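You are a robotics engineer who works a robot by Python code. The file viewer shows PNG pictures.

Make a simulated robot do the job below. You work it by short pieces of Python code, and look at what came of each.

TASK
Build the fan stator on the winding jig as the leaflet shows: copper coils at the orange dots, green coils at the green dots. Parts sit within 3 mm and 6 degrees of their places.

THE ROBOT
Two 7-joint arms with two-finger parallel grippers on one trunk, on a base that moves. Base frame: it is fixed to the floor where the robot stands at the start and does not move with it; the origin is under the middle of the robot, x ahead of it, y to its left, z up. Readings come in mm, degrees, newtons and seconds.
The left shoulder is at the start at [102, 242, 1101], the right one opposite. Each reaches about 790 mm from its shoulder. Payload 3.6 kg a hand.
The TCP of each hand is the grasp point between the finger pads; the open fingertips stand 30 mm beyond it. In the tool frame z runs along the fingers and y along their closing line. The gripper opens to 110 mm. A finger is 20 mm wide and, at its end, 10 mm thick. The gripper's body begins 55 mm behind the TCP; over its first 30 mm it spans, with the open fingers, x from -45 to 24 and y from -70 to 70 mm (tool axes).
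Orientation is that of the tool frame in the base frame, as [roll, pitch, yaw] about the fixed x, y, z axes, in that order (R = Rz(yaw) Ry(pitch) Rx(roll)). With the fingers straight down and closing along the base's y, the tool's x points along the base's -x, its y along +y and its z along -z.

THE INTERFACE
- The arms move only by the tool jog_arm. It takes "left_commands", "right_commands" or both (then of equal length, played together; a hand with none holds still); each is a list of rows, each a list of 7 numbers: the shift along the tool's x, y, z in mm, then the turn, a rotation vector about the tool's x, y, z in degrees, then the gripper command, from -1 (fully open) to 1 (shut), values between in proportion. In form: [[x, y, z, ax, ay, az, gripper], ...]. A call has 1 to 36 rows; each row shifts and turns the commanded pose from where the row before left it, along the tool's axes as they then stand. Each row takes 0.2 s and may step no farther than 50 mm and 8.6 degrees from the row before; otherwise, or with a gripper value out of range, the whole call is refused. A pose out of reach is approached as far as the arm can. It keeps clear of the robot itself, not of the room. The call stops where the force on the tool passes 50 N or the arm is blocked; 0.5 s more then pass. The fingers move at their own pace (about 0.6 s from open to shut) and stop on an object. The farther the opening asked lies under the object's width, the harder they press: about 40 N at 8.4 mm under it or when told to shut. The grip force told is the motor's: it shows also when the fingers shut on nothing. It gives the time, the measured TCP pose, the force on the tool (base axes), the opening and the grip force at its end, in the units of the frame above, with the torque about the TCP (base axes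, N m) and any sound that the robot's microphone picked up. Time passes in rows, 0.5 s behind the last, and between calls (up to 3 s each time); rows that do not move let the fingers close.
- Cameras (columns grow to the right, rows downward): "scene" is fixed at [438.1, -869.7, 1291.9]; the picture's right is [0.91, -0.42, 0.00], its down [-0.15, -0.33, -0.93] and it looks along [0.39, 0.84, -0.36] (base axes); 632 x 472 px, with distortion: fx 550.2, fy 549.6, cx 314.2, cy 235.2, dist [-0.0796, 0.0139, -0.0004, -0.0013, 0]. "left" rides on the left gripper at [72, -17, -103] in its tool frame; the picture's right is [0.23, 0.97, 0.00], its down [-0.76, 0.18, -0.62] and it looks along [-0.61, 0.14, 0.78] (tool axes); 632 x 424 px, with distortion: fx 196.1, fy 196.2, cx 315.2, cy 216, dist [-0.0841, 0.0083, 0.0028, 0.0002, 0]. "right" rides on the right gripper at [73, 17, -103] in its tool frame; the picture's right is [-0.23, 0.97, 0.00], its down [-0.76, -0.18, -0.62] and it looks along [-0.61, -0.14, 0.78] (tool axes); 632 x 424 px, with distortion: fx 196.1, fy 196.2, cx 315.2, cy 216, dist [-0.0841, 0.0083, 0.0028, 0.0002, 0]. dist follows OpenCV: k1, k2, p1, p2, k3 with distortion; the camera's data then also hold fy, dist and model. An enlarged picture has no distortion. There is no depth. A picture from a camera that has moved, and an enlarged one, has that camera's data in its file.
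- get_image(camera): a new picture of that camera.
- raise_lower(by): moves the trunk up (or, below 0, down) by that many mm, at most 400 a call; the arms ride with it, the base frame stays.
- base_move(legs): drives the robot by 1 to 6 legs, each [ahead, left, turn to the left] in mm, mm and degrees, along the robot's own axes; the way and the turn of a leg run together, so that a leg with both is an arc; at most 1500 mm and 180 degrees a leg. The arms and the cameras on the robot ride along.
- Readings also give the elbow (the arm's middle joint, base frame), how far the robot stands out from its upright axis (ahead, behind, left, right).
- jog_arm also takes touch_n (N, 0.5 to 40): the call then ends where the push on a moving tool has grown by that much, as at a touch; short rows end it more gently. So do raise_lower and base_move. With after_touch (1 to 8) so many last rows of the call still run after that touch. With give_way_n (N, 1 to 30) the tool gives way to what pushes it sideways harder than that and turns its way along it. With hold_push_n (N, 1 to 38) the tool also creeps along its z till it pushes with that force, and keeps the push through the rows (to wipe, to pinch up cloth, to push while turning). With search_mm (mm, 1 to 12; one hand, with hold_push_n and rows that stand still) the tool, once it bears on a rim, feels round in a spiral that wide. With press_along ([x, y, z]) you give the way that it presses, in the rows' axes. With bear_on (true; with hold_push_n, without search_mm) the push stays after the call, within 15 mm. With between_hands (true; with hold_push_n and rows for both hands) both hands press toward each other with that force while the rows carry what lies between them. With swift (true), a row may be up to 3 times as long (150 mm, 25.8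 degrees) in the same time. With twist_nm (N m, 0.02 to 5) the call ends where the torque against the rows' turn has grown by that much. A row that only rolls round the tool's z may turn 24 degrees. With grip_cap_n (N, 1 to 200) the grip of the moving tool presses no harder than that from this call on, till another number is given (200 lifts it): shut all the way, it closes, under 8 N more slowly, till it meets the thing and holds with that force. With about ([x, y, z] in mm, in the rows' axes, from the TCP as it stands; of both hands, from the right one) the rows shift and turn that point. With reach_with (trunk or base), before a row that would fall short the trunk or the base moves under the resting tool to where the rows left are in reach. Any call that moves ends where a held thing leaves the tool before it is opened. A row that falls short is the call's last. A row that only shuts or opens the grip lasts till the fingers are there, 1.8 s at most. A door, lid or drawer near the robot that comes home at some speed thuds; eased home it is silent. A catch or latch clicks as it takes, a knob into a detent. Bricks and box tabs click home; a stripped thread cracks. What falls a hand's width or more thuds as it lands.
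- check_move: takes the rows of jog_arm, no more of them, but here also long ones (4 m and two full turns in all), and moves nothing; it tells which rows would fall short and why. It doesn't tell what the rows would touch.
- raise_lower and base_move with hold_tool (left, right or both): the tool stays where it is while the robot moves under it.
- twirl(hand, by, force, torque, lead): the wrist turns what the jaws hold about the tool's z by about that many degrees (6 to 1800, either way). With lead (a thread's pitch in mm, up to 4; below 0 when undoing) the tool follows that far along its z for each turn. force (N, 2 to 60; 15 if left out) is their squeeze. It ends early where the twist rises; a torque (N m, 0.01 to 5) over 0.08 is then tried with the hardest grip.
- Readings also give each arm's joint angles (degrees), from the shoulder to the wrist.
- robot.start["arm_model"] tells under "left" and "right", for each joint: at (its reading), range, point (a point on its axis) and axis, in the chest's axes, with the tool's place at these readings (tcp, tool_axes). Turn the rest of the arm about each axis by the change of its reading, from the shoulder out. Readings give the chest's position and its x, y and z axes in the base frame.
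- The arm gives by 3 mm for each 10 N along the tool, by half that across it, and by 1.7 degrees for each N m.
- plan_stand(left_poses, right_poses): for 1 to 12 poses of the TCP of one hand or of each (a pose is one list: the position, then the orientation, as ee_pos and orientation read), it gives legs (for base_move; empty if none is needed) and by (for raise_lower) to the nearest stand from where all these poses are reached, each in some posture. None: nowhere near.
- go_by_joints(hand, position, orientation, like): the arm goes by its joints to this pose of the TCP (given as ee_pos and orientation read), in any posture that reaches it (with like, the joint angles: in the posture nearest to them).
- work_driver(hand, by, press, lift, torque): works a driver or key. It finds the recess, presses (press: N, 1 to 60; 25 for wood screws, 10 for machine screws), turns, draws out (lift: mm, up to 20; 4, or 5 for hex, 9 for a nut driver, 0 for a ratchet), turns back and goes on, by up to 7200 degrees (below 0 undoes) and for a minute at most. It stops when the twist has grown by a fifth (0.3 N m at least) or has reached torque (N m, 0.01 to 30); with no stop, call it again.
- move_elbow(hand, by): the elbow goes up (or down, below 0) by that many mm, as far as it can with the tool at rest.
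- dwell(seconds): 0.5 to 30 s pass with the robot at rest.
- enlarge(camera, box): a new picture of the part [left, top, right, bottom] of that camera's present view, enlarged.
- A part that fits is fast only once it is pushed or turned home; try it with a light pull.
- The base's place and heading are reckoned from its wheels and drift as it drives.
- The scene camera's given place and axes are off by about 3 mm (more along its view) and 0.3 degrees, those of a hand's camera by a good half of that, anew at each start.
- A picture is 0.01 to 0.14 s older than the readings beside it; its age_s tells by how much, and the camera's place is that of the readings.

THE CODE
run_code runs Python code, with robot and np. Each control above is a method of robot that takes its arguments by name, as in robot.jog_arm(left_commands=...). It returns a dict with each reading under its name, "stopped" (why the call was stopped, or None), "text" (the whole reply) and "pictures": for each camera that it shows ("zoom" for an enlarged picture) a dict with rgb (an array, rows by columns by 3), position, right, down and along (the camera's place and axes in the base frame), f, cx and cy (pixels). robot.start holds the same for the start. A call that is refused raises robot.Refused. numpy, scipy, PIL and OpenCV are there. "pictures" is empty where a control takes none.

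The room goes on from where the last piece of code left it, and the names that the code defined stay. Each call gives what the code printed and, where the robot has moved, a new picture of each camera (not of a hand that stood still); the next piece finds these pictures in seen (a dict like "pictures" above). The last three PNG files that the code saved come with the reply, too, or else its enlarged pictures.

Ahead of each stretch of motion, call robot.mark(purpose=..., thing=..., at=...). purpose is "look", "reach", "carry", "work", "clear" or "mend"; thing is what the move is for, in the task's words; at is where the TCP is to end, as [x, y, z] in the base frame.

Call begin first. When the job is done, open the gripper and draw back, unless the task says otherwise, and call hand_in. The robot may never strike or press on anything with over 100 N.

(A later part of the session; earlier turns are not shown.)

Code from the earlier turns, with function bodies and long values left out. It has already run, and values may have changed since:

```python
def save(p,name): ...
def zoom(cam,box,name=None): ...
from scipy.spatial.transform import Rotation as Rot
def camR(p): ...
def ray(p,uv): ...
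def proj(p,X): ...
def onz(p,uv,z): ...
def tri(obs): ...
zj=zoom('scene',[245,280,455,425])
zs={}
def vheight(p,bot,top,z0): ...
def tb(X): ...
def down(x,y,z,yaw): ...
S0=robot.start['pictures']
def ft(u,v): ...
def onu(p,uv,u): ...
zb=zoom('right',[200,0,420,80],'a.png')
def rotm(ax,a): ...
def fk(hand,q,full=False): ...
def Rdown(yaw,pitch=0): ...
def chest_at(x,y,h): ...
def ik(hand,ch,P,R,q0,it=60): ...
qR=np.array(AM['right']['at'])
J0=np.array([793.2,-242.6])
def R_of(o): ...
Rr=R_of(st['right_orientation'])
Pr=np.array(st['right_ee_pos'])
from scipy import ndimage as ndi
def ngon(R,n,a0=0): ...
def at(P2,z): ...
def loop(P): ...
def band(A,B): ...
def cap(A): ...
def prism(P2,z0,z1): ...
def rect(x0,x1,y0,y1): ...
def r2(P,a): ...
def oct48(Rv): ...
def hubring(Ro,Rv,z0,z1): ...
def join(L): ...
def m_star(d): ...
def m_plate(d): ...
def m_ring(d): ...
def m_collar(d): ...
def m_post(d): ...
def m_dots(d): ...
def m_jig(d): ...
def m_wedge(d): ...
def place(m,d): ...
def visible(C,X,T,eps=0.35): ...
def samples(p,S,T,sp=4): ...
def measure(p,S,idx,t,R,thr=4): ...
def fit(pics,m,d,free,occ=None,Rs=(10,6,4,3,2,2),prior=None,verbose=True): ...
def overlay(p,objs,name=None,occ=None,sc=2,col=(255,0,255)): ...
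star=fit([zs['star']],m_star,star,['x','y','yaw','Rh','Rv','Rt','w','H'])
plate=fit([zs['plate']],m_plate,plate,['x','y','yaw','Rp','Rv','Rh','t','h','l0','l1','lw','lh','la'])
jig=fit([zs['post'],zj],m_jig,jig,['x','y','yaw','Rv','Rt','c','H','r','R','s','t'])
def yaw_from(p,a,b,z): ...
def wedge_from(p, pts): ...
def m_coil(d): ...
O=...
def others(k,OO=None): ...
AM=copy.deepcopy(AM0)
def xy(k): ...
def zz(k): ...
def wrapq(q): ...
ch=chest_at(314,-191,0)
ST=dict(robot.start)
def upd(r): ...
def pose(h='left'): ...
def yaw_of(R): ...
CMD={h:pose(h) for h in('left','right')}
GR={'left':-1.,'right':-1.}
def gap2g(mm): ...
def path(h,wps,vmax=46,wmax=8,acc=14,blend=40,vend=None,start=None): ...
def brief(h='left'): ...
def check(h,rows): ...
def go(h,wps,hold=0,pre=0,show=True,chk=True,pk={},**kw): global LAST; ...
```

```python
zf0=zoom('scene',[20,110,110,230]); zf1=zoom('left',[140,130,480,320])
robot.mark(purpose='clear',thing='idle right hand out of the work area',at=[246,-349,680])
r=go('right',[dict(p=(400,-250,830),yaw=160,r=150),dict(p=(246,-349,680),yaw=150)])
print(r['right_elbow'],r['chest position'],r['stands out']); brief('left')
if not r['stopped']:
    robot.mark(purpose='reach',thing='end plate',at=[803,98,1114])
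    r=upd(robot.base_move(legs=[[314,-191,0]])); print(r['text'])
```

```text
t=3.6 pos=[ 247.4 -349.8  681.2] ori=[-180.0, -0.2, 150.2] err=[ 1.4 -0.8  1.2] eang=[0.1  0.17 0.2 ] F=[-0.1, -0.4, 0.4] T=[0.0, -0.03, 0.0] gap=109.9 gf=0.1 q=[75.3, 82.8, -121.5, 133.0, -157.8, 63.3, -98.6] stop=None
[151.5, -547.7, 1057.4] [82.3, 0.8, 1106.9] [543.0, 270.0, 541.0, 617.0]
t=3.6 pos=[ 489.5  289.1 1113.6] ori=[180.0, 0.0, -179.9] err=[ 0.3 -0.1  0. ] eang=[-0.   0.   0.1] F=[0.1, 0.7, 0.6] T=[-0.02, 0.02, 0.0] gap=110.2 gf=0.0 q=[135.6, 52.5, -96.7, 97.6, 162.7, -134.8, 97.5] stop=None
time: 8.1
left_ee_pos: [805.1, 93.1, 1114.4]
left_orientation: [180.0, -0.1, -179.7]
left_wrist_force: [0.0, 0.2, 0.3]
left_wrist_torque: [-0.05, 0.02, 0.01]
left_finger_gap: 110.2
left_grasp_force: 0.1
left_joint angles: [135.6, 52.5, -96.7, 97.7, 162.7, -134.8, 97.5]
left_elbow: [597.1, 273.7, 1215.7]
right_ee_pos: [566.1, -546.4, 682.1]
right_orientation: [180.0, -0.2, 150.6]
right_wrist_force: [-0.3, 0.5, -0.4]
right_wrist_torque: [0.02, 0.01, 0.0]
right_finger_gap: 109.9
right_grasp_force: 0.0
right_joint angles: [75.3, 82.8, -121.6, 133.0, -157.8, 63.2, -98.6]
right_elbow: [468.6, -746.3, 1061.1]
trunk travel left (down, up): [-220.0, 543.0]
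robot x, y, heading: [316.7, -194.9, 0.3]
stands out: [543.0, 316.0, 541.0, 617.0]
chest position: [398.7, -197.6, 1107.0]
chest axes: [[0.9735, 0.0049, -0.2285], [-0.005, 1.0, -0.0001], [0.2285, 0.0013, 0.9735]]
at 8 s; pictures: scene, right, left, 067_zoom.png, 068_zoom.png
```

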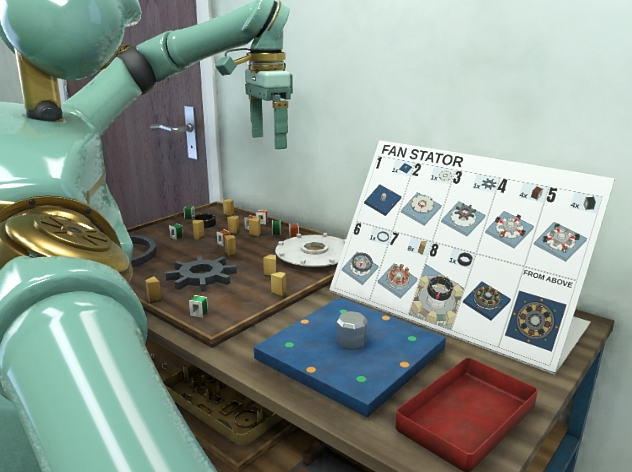

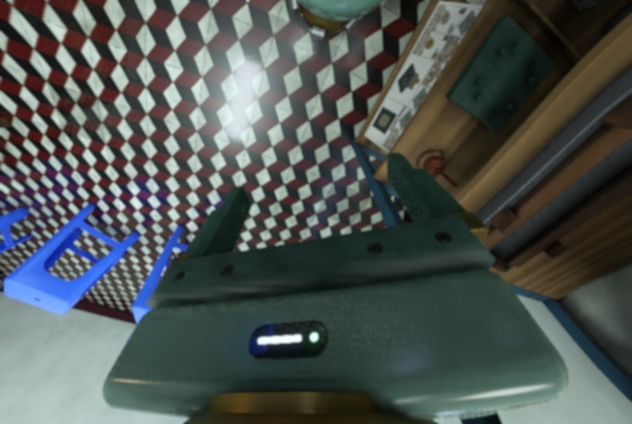

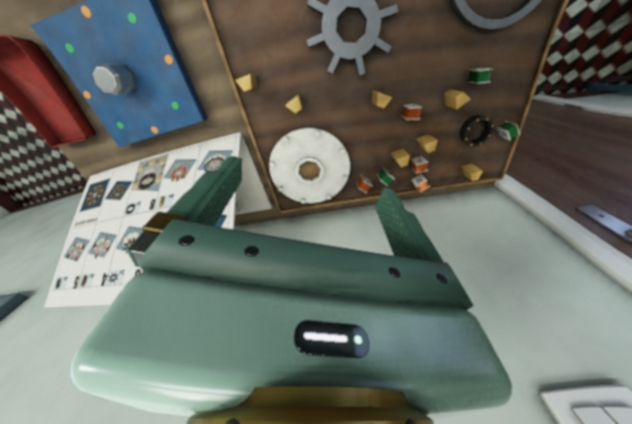

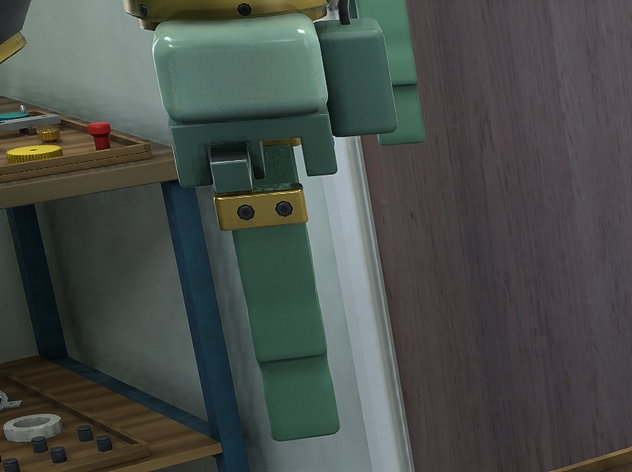

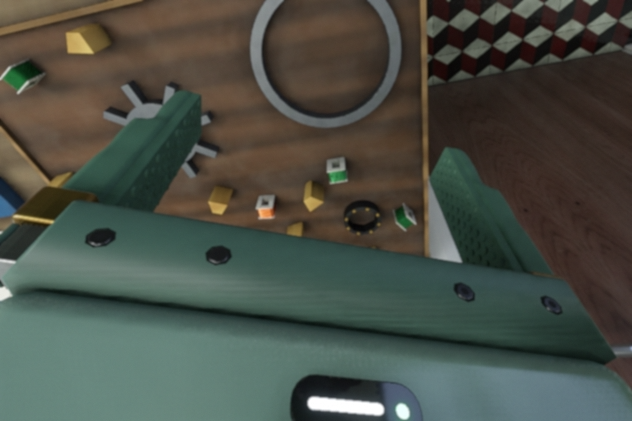

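```python
CMD={h:pose(h) for h in('left','right')}
def mount(p,P,R): return R.T@(p['position']-P), camR(p)@R
print(mount(S0['left'],np.array(robot.start['left_ee_pos']),R_of(robot.start['left_orientation'])))
print(mount(seen['left'],*pose()))
print(mount(S0['right'],np.array(robot.start['right_ee_pos']),R_of(robot.start['right_orientation']))[0],mount(seen['right'],*pose('right'))[0])
print(seen['scene']['position'],seen['scene']['along'])
def hz(box,name=None):
    p=zoom('left',box,name); p['tcp']=pose(); p['cam']='left'; p['gap']=ST['left_finger_gap']; return p
V1=[hz([25,0,215,150],'a.png'),hz([255,110,445,220],'b.png'),hz([225,0,425,125]),hz([385,40,535,195])]
zg1=zoom('scene',[205,30,325,160],'c.png'); zg1['tcp']=pose(); zg1['gap']=ST['left_finger_gap']
print([ (v['f'],v['position']) for v in V1])
```

```text
(array([  74.7,  -16.2, -105.1]), array([[ 0.23,  0.97,  0.  ],
       [-0.76,  0.18, -0.62],
       [-0.61,  0.14,  0.78]]))
(array([  75.47,  -16.41, -103.97]), array([[ 0.23,  0.97,  0.  ],
       [-0.76,  0.18, -0.62],
       [-0.61,  0.14,  0.78]]))
[  71.61   16.58 -103.18] [  72.36   17.17 -102.95]
[ 438.1 -869.7 1291.9] [ 0.39  0.84 -0.36]
[(389.9, array([ 729.9,   76.3, 1218.5])), (614.2, array([ 729.9,   76.3, 1218.5])), (511.0, array([ 729.9,   76.3, 1218.5])), (418.3, array([ 729.9,   76.3, 1218.5]))]
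at 8 s; pictures: a.png, b.png, c.png
```

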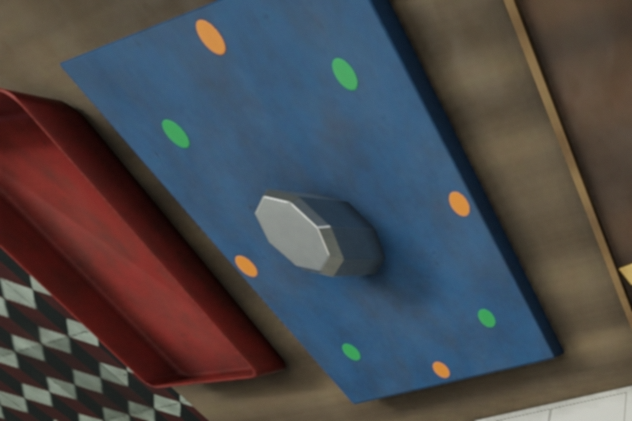

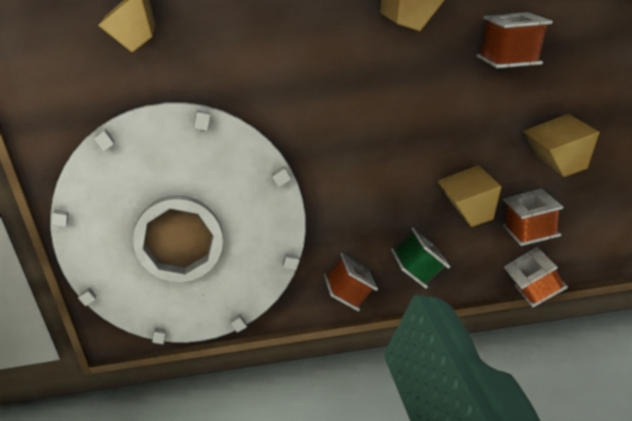

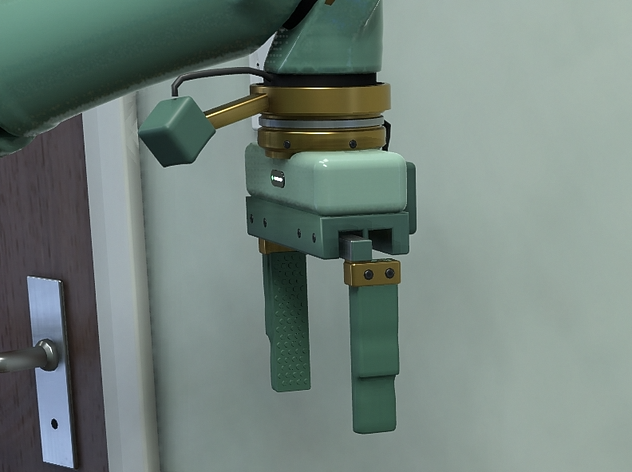

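```python
overlay(V1[0],list(O.values()),'a.png');overlay(V1[1],list(O.values()),'b.png');overlay(V1[3],list(O.values()),'c.png');
```

```text
at 8 s; pictures: a.png, b.png, c.png
```

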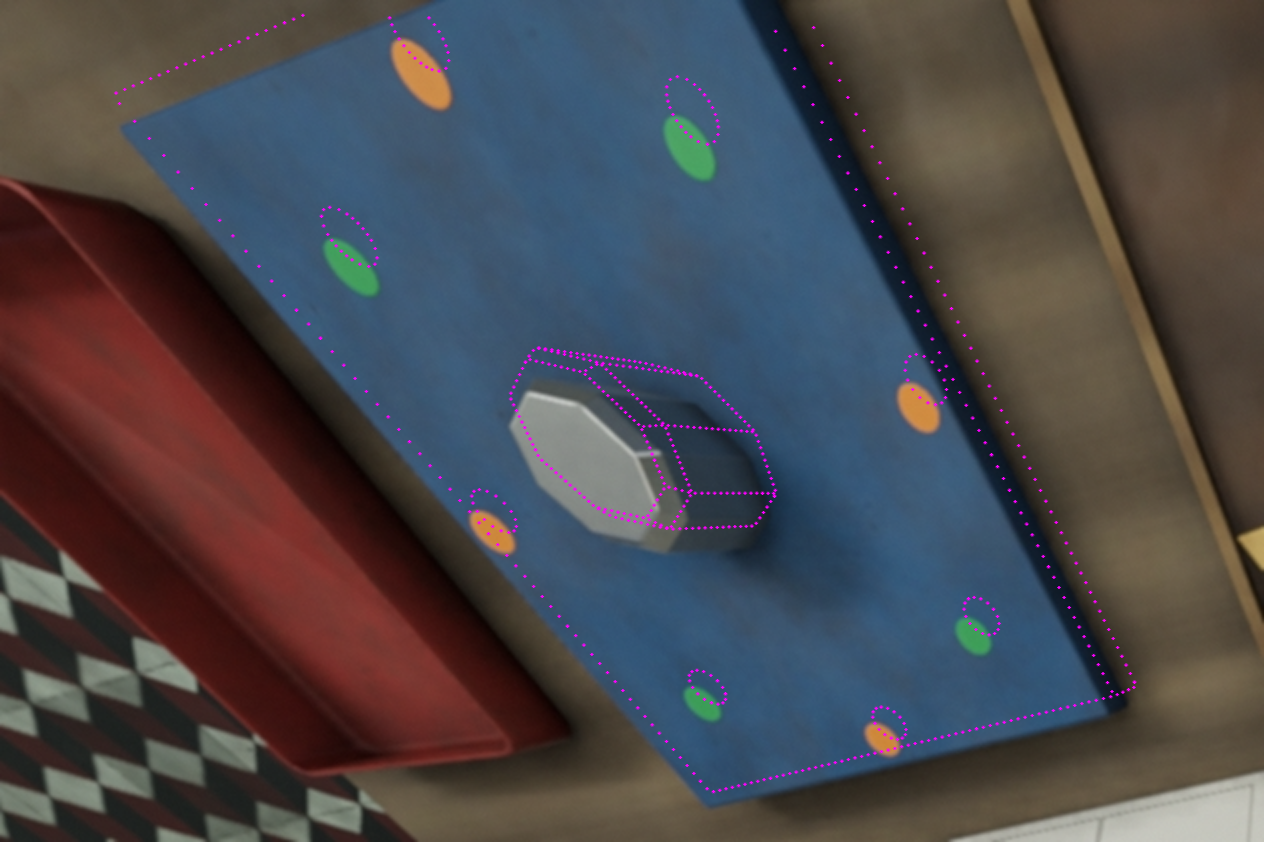

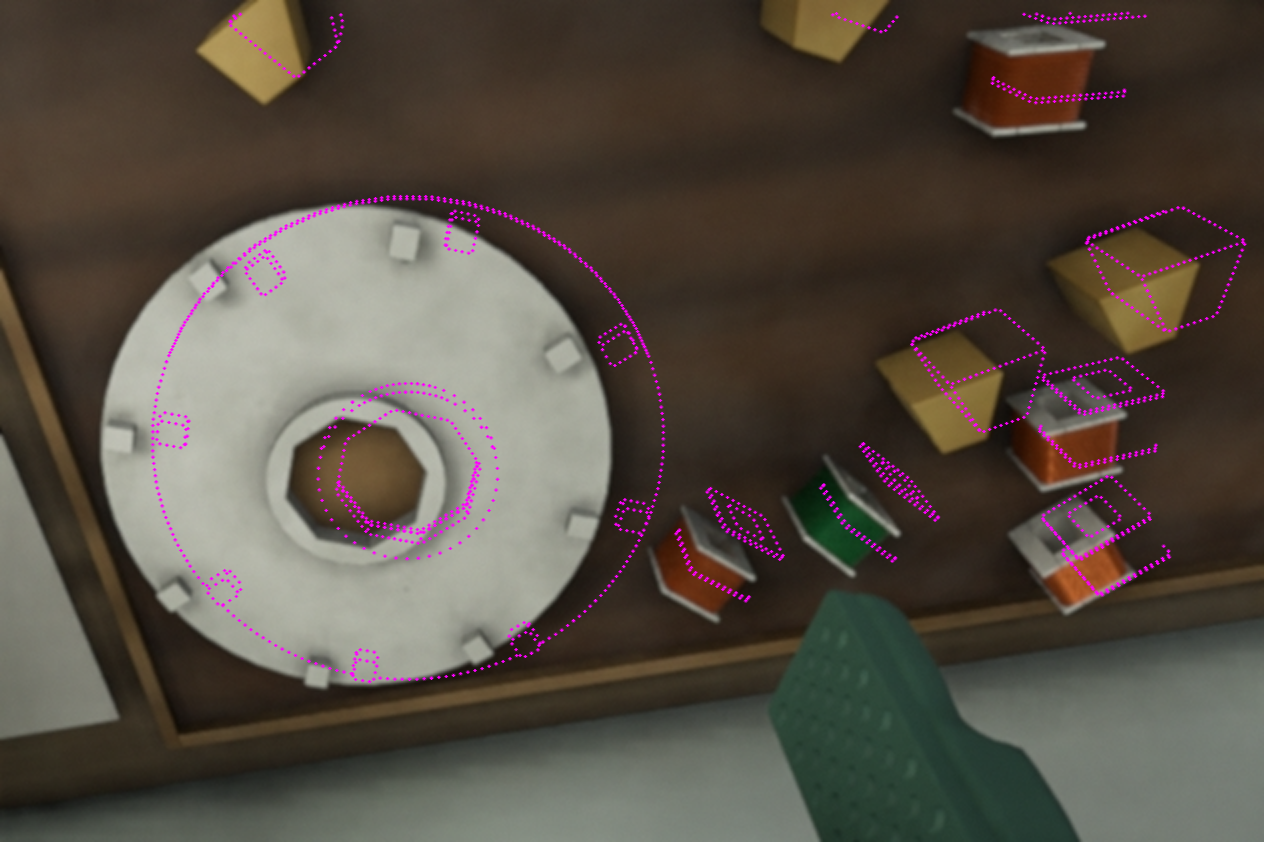

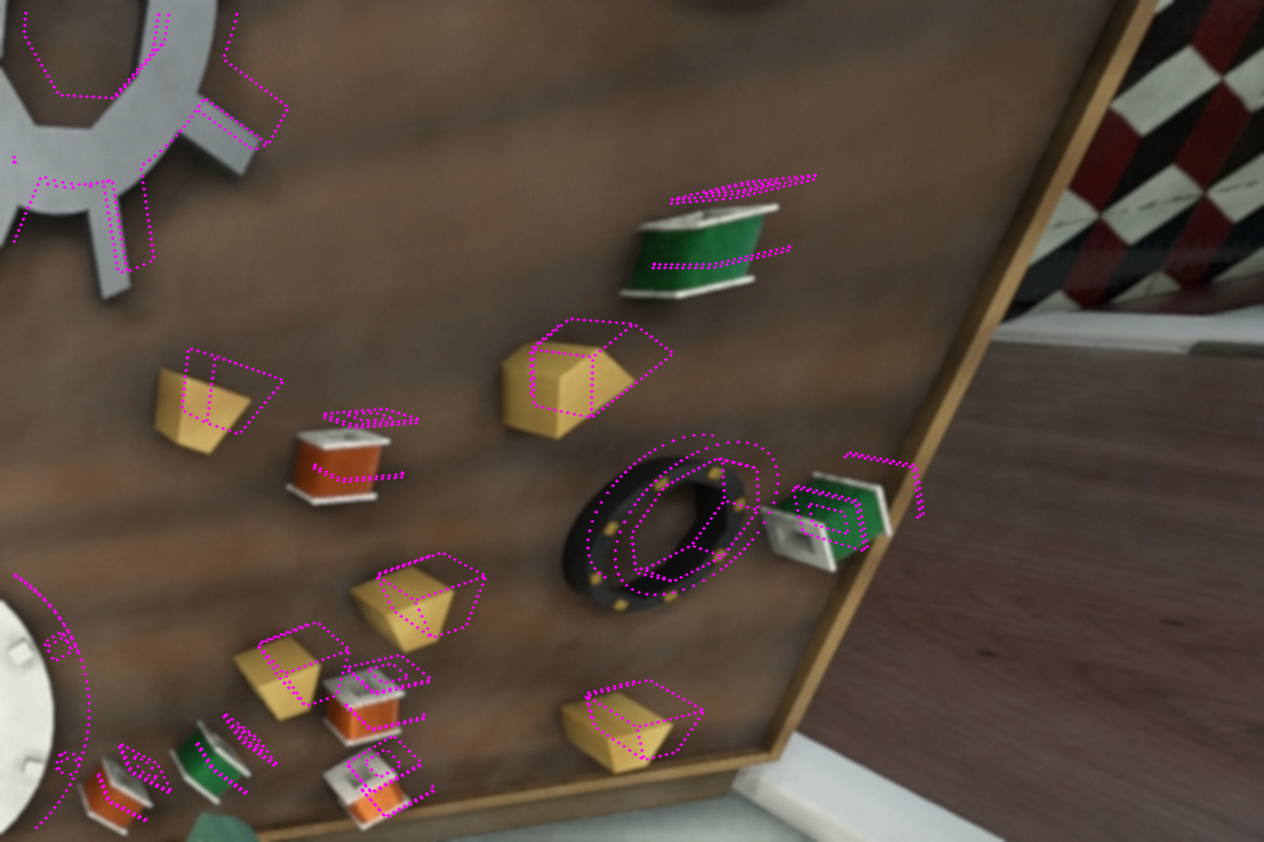

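```python
G={k:0. for k in 'sx sy sz sa sb sc hx hy hz ha hb hc hf sf'.split()}
PRI={'sx':(0,30),'sy':(0,30),'sz':(0,3),'sa':(0,.3),'sb':(0,.3),'sc':(0,2),'hx':(0,2),'hy':(0,2),'hz':(0,2),'ha':(0,.2),'hb':(0,.2),'hc':(0,.2),'hf':(0,.01),'sf':(0,.01)}
VS=[0.15,0.02]
def rv(v): return Rot.from_rotvec(np.radians(v)).as_matrix()
def camkeys(p):
    if p.get('cam')=='left': return 'hx hy hz ha hb hc hf'.split()+([p['view']+'.'+k for k in 'xyzabc'] if 'view' in p else [])
    return 'sx sy sz sa sb sc sf'.split()
def campose(p,g):
    if '_R' not in p: p['_R']=camR(p)
    R=p['_R']; P=p['position']
    if p.get('cam')=='left':
        P=P+R.T@[g['hx'],g['hy'],g['hz']]; R=rv([g['ha'],g['hb'],g['hc']]).T@R; f=p['f']*(1+g['hf']/100)
        if 'view' in p:
            v=[g.get(p['view']+'.'+k,0.) for k in 'xyzabc']; P=P+v[:3]; R=R@rv(v[3:]).T
    else:
        P=P+[g['sx'],g['sy'],g['sz']]; R=R@rv([g['sa'],g['sb'],g['sc']]).T; f=p['f']*(1+g['sf']/100)
    return P,R,f
def cal(p):
    P,R,f=campose(p,G)
    if '_f' not in p: p['_f']=ndi.gaussian_filter(np.asarray(p['rgb'],float),(0.7,0.7,0))
    q={k:v for k,v in p.items() if k!='_R'}; q.update(position=P,right=R[0],down=R[1],along=R[2],f=f)
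    if 'fy' in p: q['fy']=p['fy']*f/p['f']
    return q
OB={}   # instance -> (model, dims, keys)
def add_obj(n,m,d,zkey=None,skey=None):
    dims={k:v for k,v in d.items() if k not in('x','y','z','yaw','rx','ry','_n','_e')}
    keys=[n+'.x',n+'.y',zkey or n+'.z',n+'.yaw',skey or n+'.s']
    for k,v in zip(keys,[d['x'],d['y'],d['z'],d['yaw'],0.]):
        if k.startswith(n+'.') or k not in G: G[k]=float(v)
    OB[n]=(m,dims,keys)
def objd(n):
    m,dims,keys=OB[n]; s=1+G[keys[4]]/100
    return dict({k:(v if k=='la' else v*s) for k,v in dims.items()},x=G[keys[0]],y=G[keys[1]],z=G[keys[2]],yaw=G[keys[3]])
def obj(n): return OB[n][0],objd(n)
for k,(m,d) in O.items():
    add_obj(k,m,d,zkey=None if k in('jig','plate') else 'ztray',skey={'w':'wedge.s','g':'coil.s','c':'coil.s'}[k[0]] if k[1].isdigit() else None)
def m_fingers(d):
    L=[]
    for s in (1,-1):
        y=d['gap']/2
        L.append(prism(rect(-10,10,s*y,s*(y+10)),8,30)); L.append(prism(rect(-10,10,s*y,s*(y+14)),-45,8))
    return join(L)
def hand_tris(tcp,gap,pad=1.0):
    P,R=tcp; L=[prism(rect(-24,24,-62,62),-110,-55)[1],prism(rect(-36,36,-36,36),-200,-110)[1]]
    for s in (1,-1):
        y=gap/2; L+=[prism(rect(-10-pad,10+pad,s*(y-.3*pad),s*(y+10+pad)),6,30+pad)[1],prism(rect(-10-pad,10+pad,s*(y-.3*pad),s*(y+15+pad)),-55,8)[1]]
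    return np.concatenate(L)@R.T+P
REC={}
def observe(p,names,R,scene_objs=None,extra=None):
    q=cal(p); PL={n:place(*obj(n)) for n in set(names)|set(scene_objs or [])}
    for n in names:
        S,T=PL[n]; d=objd(n); uv=proj(q,S.reshape(-1,3)); h,w=q['rgb'].shape[:2]
        if not np.any((uv[:,0]>0)&(uv[:,0]<w)&(uv[:,1]>0)&(uv[:,1]<h)): continue
        TT=[T]+[PL[k][1] for k in PL if k!=n and np.hypot(objd(k)['x']-d['x'],objd(k)['y']-d['y'])<150]
        if 'tcp' in p: TT.append(hand_tris(p['tcp'],p['gap']))
        if extra is not None: TT.append(extra)
        idx,t=samples(q,S,np.concatenate(TT),sp=5)
        if len(idx)<12: continue
        idx,t,uv,nr,w=measure(q,S,idx,t,R)
        if len(idx)<12: continue
        S0_,_=OB[n][0](OB[n][1]); REC[(id(p),n)]=(p,n,S0_[idx,0]+(S0_[idx,1]-S0_[idx,0])*t[:,None],uv,nr,w)
def rec_res(rec,g):
    p,n,Xl,uv,nr,w=rec; k=OB[n][2]; P,R,f=campose(p,g); a=np.radians(g[k[3]]); c,s=np.cos(a),np.sin(a)
    X=(Xl*(1+g[k[4]]/100))@np.array([[c,s,0],[-s,c,0],[0,0,1]])+[g[k[0]],g[k[1]],g[k[2]]]
    C=(X-P)@R.T; return np.sum((C[:,:2]/C[:,2:]*f+[p['cx'],p['cy']]-uv)*nr,1)
def BA(free=None,it=4,fs=0.6,fixed=()):
    global COV
    recs=list(REC.values()); rk=[[k for k in camkeys(r[0])+OB[r[1]][2] if (free is None or k in free) and k not in fixed] for r in recs]
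    recs,rk=zip(*[(a,b) for a,b in zip(recs,rk) if b])
    keys=sorted({k for l in rk for k in l}); ix={k:i for i,k in enumerate(keys)}
    for k in keys: G.setdefault(k,0.)
    for _ in range(it):
        H=np.eye(len(keys))*1e-3; b=np.zeros(len(keys))
        for rec,kk in zip(recs,rk):
            r0=rec_res(rec,G); J=[]
            for k in kk:
                v=G[k]; G[k]=v+1e-3; J.append((rec_res(rec,G)-r0)/1e-3); G[k]=v
            J=np.array(J).T; W=rec[5]**2/(1+(r0/fs)**2)*min(1,40/len(r0))/0.5**2; ii=[ix[k] for k in kk]
            H[np.ix_(ii,ii)]+=J.T@(J*W[:,None]); b[ii]-=J.T@(W*r0)
        for k in keys:
            pr=PRI.get(k) or ((0,VS[k[-1] in 'abc']) if k.startswith('v') else None)
            if pr: H[ix[k],ix[k]]+=1/pr[1]**2; b[ix[k]]-=(G[k]-pr[0])/pr[1]**2
        dx=np.linalg.solve(H,b)
        for k in keys: G[k]+=float(dx[ix[k]])
    C=np.linalg.inv(H); COV={k:np.sqrt(C[ix[k],ix[k]]) for k in keys}
def showG(keys): print(' '.join(f"{k}={G[k]:.2f}±{COV.get(k,0):.2f}" for k in keys))
# rough rigid shift from hand-picked points
A=np.array([[jig['x'],jig['y']],xy('plate'),xy('collar')])
B=np.array([onz(V1[0],(292,236),881.6)[0,:2],onz(V1[1],(178,238),843)[0,:2],onz(V1[3],(335,270),841)[0,:2]]); print(B-A)
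c=fit([V1[0]],m_jig,dict(jig,x=B[0,0],y=B[0,1]),['x','y','z','yaw'])
c=fit([V1[1]],m_plate,dict(plate,x=B[1,0],y=B[1,1]),['x','y','z','yaw'])
c=fit([V1[2]],m_star,dict(star,x=star['x']+10,y=star['y']-7),['x','y','z','yaw'])
```

```text
[[  9.31  -5.63]
 [  3.1  -16.47]
 [  8.3   -3.61]]
{'x': 801.18, 'y': -246.08, 'z': 841.16, 'yaw': 24.54, '_n': 542, '_e': 0.2}
{'x': 908.06, 'y': 106.04, 'z': 833.5, 'yaw': 24.55, '_n': 554, '_e': 0.26}
{'x': 661.77, 'y': 113.29, 'z': 823.84, 'yaw': -11.46, '_n': 484, '_e': 0.31}
at 8 s; pictures: none, as the robot has not moved
```

```python
for n in O: G[n+'.x']+=8.5; G[n+'.y']-=4.3
G['sx']+=8.5; G['sy']-=4.3
# slide the plate along the scene ray
C=S0['scene']['position']+[8.5,-4.3,0]; X=np.array([G['plate.x'],G['plate.y'],G['plate.z']]); X=C+(X-C)*0.988; G['plate.x'],G['plate.y'],G['plate.z']=map(float,X); G['plate.s']=-1.2
PRI['hf']=(0,0.01); PRI['sf']=(0,0.01)
for v in V1: v['view']='v1'
SP=[zs[k] for k in ('plate','star','ring','near','far','post','mid','mid2','collar')]+[zj]
names=list(O)
for R in (9,6,4,3,2):
    for p in SP: observe(p,names,min(R,4))
    for p in V1: observe(p,names,R)
    BA(fs=max(.6,R/4),it=3)
showG('sx sy sz sa sb sc hx hy hz ha hb hc ztray jig.x jig.y jig.z jig.yaw jig.s plate.x plate.y plate.z plate.yaw plate.s star.s ring.s coil.s wedge.s collar.s'.split())
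print({(r[0].get('view','s'),r[1]):round(float(np.median(np.abs(rec_res(r,G)))),2) for r in REC.values()})
allo=lambda: [obj(n) for n in names]
overlay(cal(V1[1]),allo(),'a.png');overlay(cal(V1[3]),allo(),'b.png');overlay(cal(zs['mid']),allo(),'c.png');
```

```text
sx=10.38±5.71 sy=9.02±14.56 sz=1.56±1.87 sa=-0.05±0.01 sb=0.28±0.01 sc=-0.19±0.20 hx=-0.03±1.91 hy=-0.48±1.83 hz=0.51±1.77 ha=0.17±0.05 hb=0.02±0.12 hc=0.02±0.15 ztray=829.48±6.47 jig.x=799.15±2.47 jig.y=-242.66±5.31 jig.z=844.65±6.25 jig.yaw=24.48±0.20 jig.s=-1.35±1.51 plate.x=902.01±3.27 plate.y=105.12±2.05 plate.z=842.89±6.27 plate.yaw=24.54±0.20 plate.s=-2.85±1.49 star.s=-1.59±1.51 ring.s=-1.47±1.51 coil.s=-1.45±1.51 wedge.s=-1.01±1.52 collar.s=-1.70±1.51
{('s', 'plate'): 0.2, ('s', 'w2'): 0.54, ('s', 'w3'): 0.36, ('s', 'g4'): 0.67, ('s', 'c3'): 0.47, ('s', 'c4'): 0.38, ('s', 'star'): 0.48, ('s', 'ring'): 0.16, ('s', 'w1'): 0.23, ('s', 'g1'): 0.48, ('s', 'w4'): 0.5, ('s', 'w5'): 0.63, ('s', 'g2'): 0.59, ('s', 'c1'): 0.58, ('s', 'collar'): 0.39, ('s', 'w6'): 0.44, ('s', 'w7'): 0.46, ('s', 'w8'): 0.22, ('s', 'g3'): 0.5, ('s', 'c2'): 0.38, ('s', 'jig'): 0.5, ('v1', 'jig'): 0.49, ('v1', 'plate'): 0.2, ('v1', 'w3'): 0.67, ('v1', 'w4'): 0.24, ('v1', 'w6'): 0.5, ('v1', 'w7'): 0.36, ('v1', 'g4'): 0.87, ('v1', 'c1'): 0.57, ('v1', 'c2'): 0.55, ('v1', 'c3'): 0.47, ('v1', 'c4'): 0.53, ('v1', 'star'): 0.45, ('v1', 'w2'): 0.27, ('v1', 'collar'): 0.44, ('v1', 'w5'): 0.55, ('v1', 'w8'): 0.37, ('v1', 'g2'): 0.68, ('v1', 'g3'): 0.69}
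at 8 s; pictures: a.png, b.png, c.png
```

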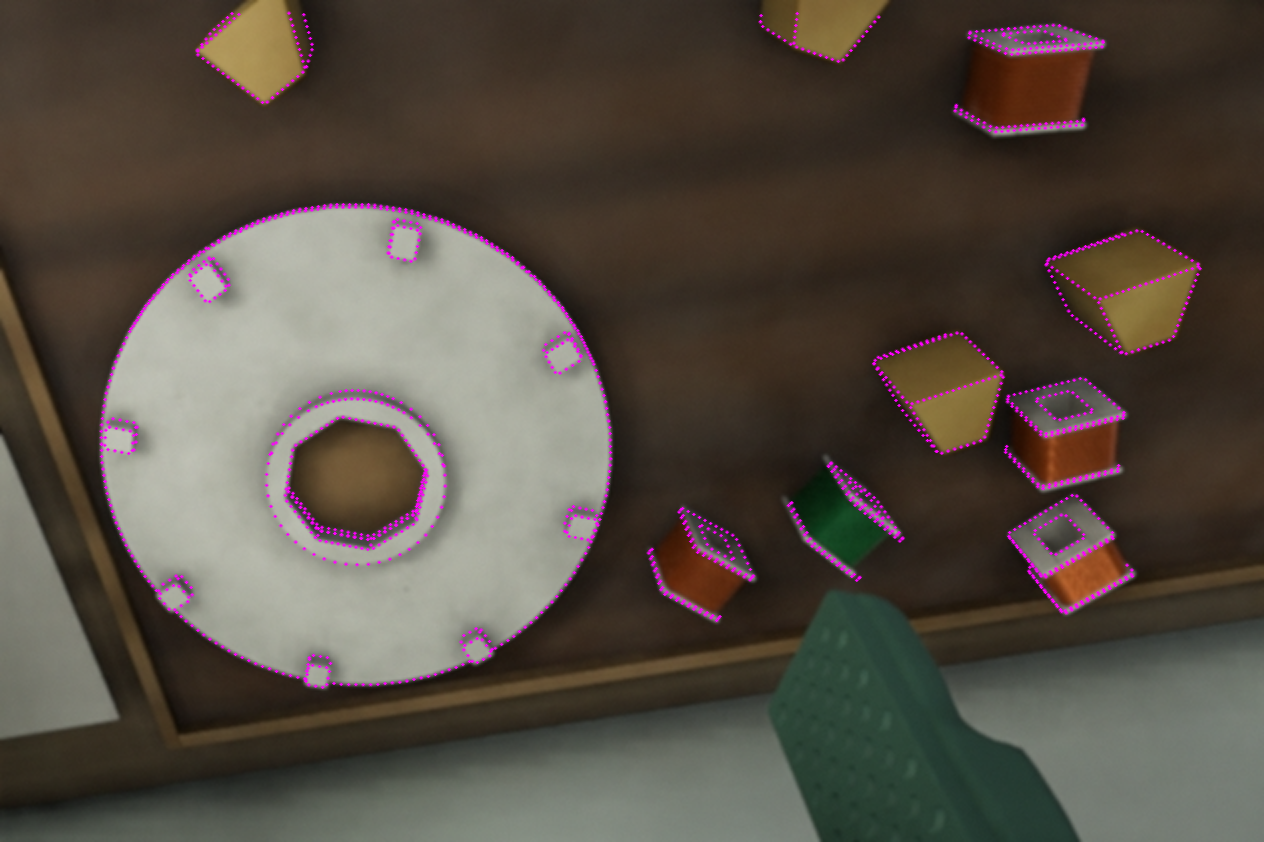

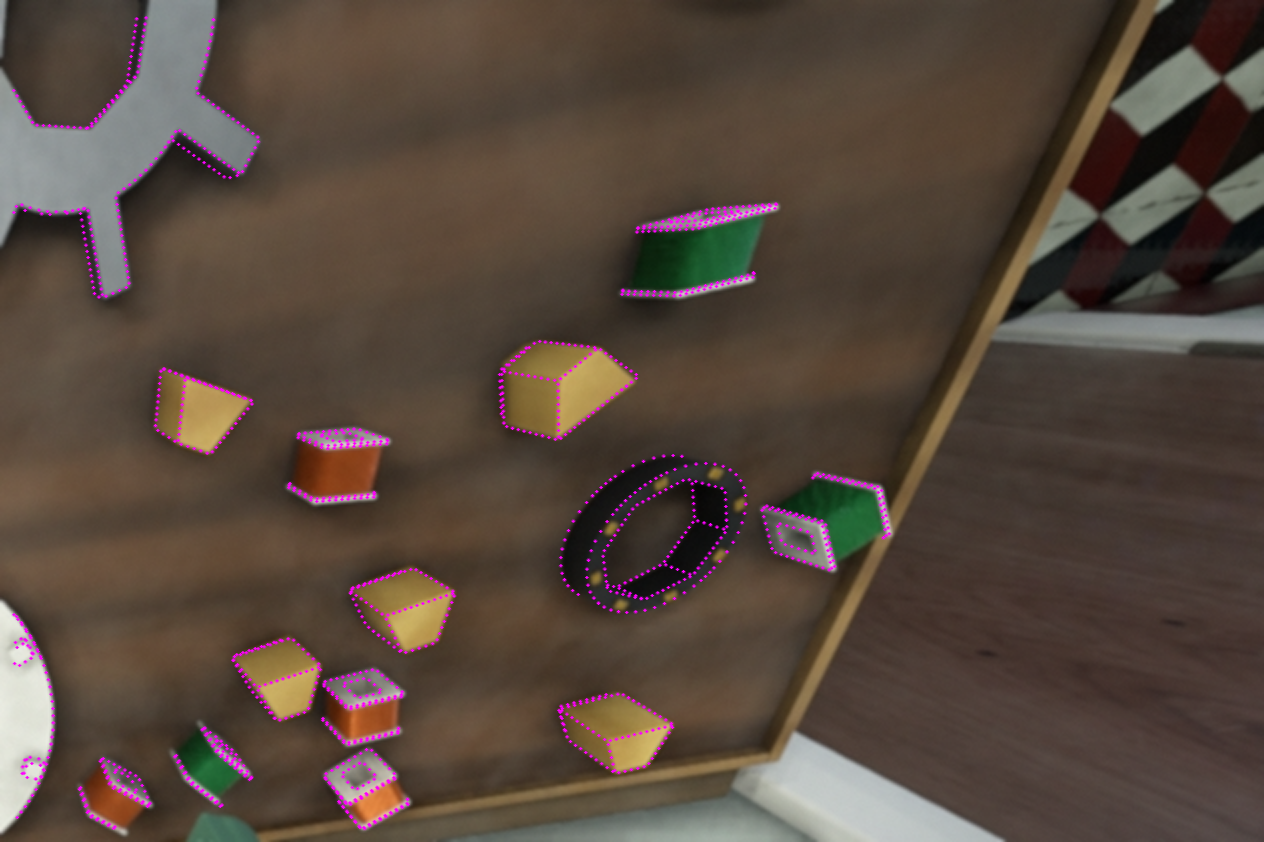

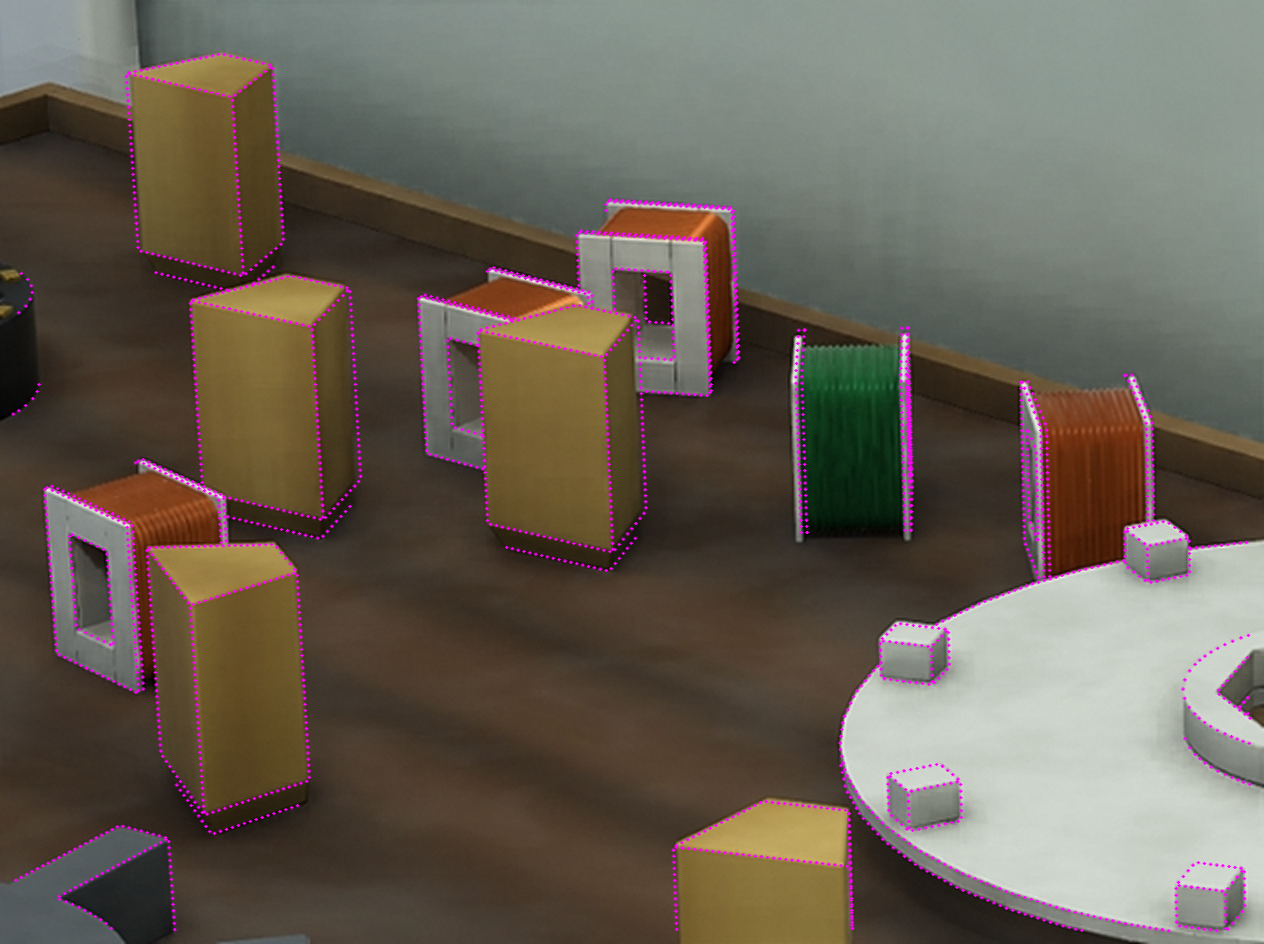

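```python
robot.mark(purpose='reach',thing='end plate',at=[905,105,872])
r=go('left',[dict(p=(904,105,925),yaw=182,g=gap2g(76))],hold=1)
print(r['left_elbow'],r['chest position'],r['pictures'].keys())
p=robot.get_image(camera='left')['pictures']['left']; print(mount(p,*pose())[0])
```

```text
t=11.0 pos=[903.6 104.8 926.9] ori=[-179.7, 0.2, -178.0] err=[-0.4 -0.2  1.9] eang=[-0.29 -0.21 -0.  ] F=[0.2, 0.3, 0.7] T=[0.0, 0.0, 0.01] gap=76.3 gf=0.0 q=[104.3, 46.4, -89.2, 82.8, 127.0, -111.5, 74.5] stop=None
[650.3, 253.5, 1108.3] [398.5, -197.7, 1107.0] dict_keys([])
[  76.02  -18.59 -103.17]
at 11 s; pictures: scene, left
```

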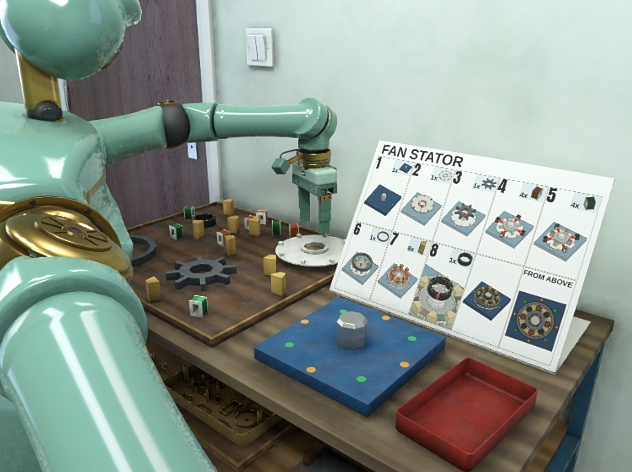

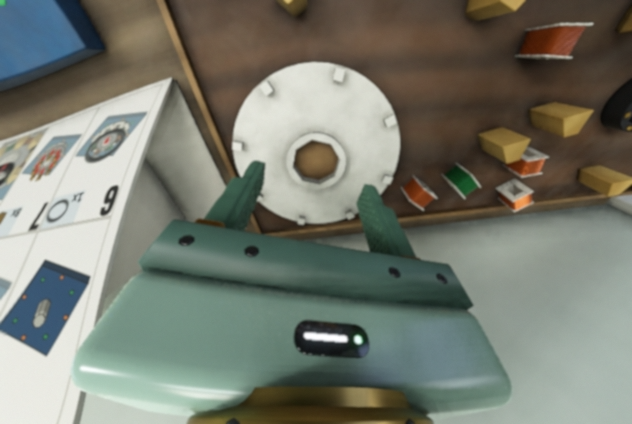

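```python
r=robot.get_image(camera='left'); print(r.keys(), r['text']); p=r['pictures']['left']; print(p['position'],p['age_s'],mount(p,*pose()), seen['left']['position'])
r=upd(robot.dwell(seconds=0.5)); brief()
p=robot.get_image(camera='left')['pictures']['left']; print(p['position'],mount(p,*pose())[0])
V2=[hz([215,45,425,235],'a.png'),hz([395,90,595,225],'b.png')]
for v in V2: v['view']='v2'
zg2=zoom('scene',[275,160,365,270],'c.png'); zg2['tcp']=pose(); zg2['gap']=ST['left_finger_gap']
```

```text
dict_keys(['stopped', 'text', 'taken', 'pictures']) taken
[ 827.9   84.1 1029.9] 0.018 (array([  76.02,  -18.59, -103.17]), array([[ 0.23,  0.97,  0.  ],
       [-0.76,  0.18, -0.62],
       [-0.61,  0.14,  0.78]])) [ 827.9   84.1 1029.9]
t=11.5 pos=[903.6 104.8 926.8] ori=[-179.7, 0.1, -178.0] err=[-0.4 -0.2  1.8] eang=[-0.3  -0.11 -0.  ] F=[-1.2, 0.0, 0.5] T=[0.02, -0.05, -0.02] gap=76.3 gf=0.1 q=[104.3, 46.4, -89.2, 82.8, 127.0, -111.5, 74.5] stop=None
[ 827.9   84.1 1029.8] [  76.2   -18.59 -103.04]
at 12 s; pictures: scene, a.png, b.png, c.png
```

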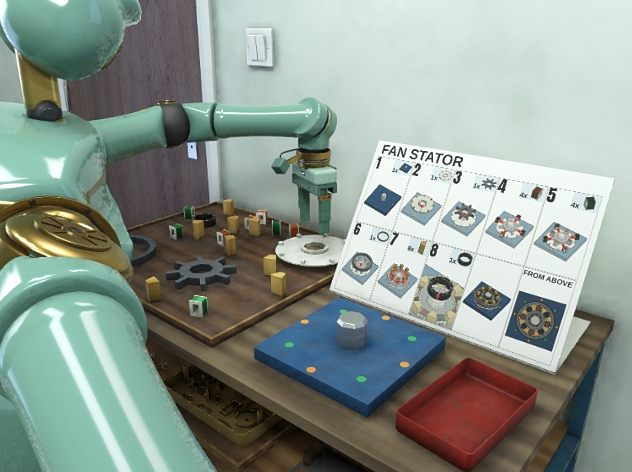

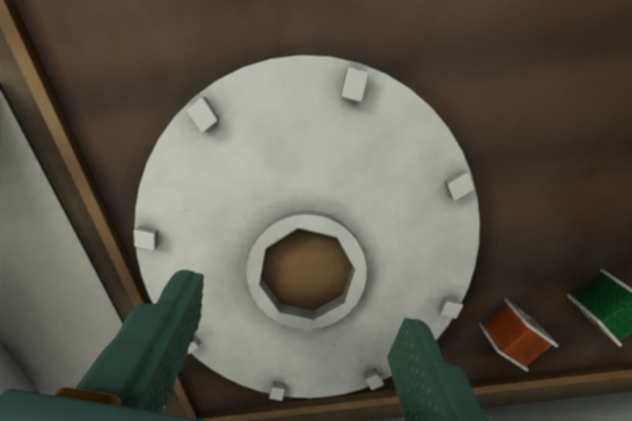

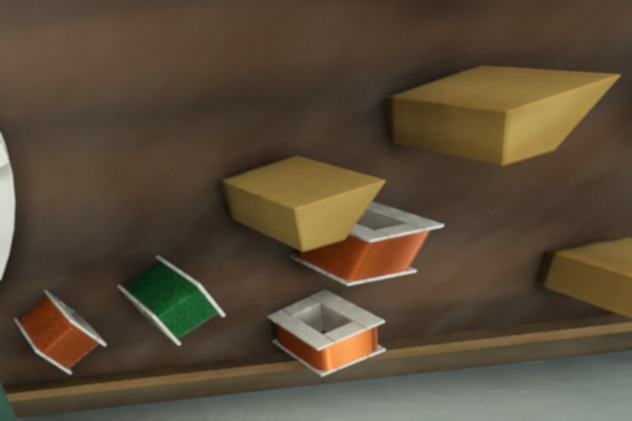

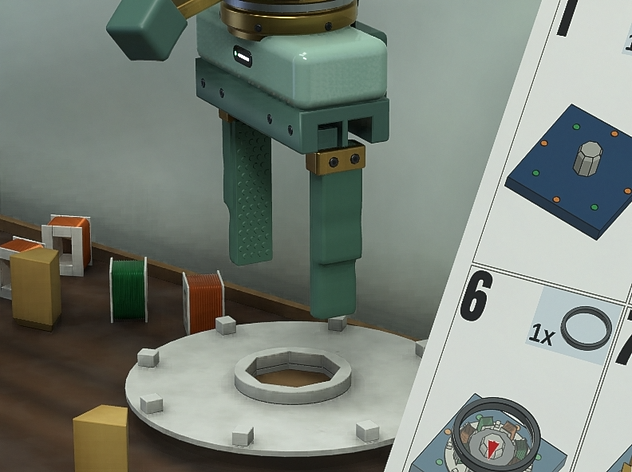

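```python
MS=[mount(S0['left'],np.array(robot.start['left_ee_pos']),R_of(robot.start['left_orientation'])),mount(V1[0],*V1[0]['tcp']),mount(V2[0],*V2[0]['tcp'])]
for m in MS: print(m[0],np.degrees(Rot.from_matrix(m[1].T@MS[0][1]).as_rotvec()))
G['sy']-=8; G['sx']-=2
for n in names:
    X=np.array([G[n+'.x'],G[n+'.y']]); c=V1[0]['position'][:2]; X=c+(X-c)*1.009; G[n+'.x'],G[n+'.y']=map(float,X)
for k in('ztray','jig.z','plate.z'): G[k]-=3.5
for k in G:
    if k.endswith('.s'): G[k]+=0.9
BA(it=2,fixed=('ztray',))
for R in (12,8,5,3,2):
    for p in V2: observe(p,names,R)
    if R<5:
        for p in SP+V1: observe(p,names,R)
    BA(fs=max(.6,R/4),it=3)
KEYS='sx sy sz sa sb sc hx hy hz ha hb hc ztray jig.x jig.y jig.z jig.yaw jig.s plate.x plate.y plate.z plate.yaw plate.s star.s ring.s coil.s wedge.s collar.s'.split()
showG(KEYS); showG([k for k in G if k.startswith('v')])
print({(r[0].get('view','s'),r[1]):round(float(np.median(np.abs(rec_res(r,G)))),2) for r in REC.values() if r[0].get('view')=='v2'})
overlay(cal(V2[0]),allo(),'a.png');overlay(cal(V2[1]),allo(),'b.png')
def fing_obj(tcp,gap):
    P,R=tcp; e=Rot.from_matrix(R).as_euler('xyz',degrees=True); return (m_fingers,dict(x=P[0],y=P[1],z=P[2],rx=e[0],ry=e[1],yaw=e[2],gap=gap))
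overlay(cal(zg2),[fing_obj(zg2['tcp'],zg2['gap']),obj('plate')],'c.png');
```

```text
[  74.7  -16.2 -105.1] [0. 0. 0.]
[  75.47  -16.41 -103.97] [ 0.09 -0.18 -0.12]
[  76.2   -18.59 -103.04] [-0.03 -0.11 -0.11]
sx=1.98±3.02 sy=1.78±2.35 sz=1.97±1.67 sa=-0.05±0.01 sb=0.28±0.01 sc=-0.57±0.12 hx=-0.33±1.88 hy=-0.09±1.80 hz=0.98±1.75 ha=0.21±0.04 hb=-0.20±0.07 hc=0.27±0.10 ztray=825.60±1.71 jig.x=797.97±2.13 jig.y=-246.67±1.95 jig.z=840.97±1.71 jig.yaw=24.11±0.13 jig.s=-0.41±0.14 plate.x=904.11±1.90 plate.y=103.77±1.90 plate.z=839.10±1.71 plate.yaw=24.16±0.13 plate.s=-2.05±0.13 star.s=-0.69±0.13 ring.s=-0.55±0.14 coil.s=-0.53±0.13 wedge.s=-0.17±0.13 collar.s=-0.81±0.17
v1.a=0.00±0.02 v1.b=0.01±0.02 v1.c=-0.04±0.02 v1.x=-0.03±0.13 v1.y=-0.12±0.14 v1.z=-0.03±0.15 v2.a=-0.00±0.02 v2.b=-0.01±0.02 v2.c=0.03±0.02 v2.x=0.03±0.13 v2.y=0.12±0.14 v2.z=0.02±0.15
{('v2', 'plate'): 0.06, ('v2', 'g4'): 0.54, ('v2', 'c4'): 0.76, ('v2', 'w6'): 0.75, ('v2', 'w7'): 0.73, ('v2', 'w8'): 0.21, ('v2', 'c2'): 0.48, ('v2', 'c3'): 0.64}
at 12 s; pictures: a.png, b.png, c.png
```

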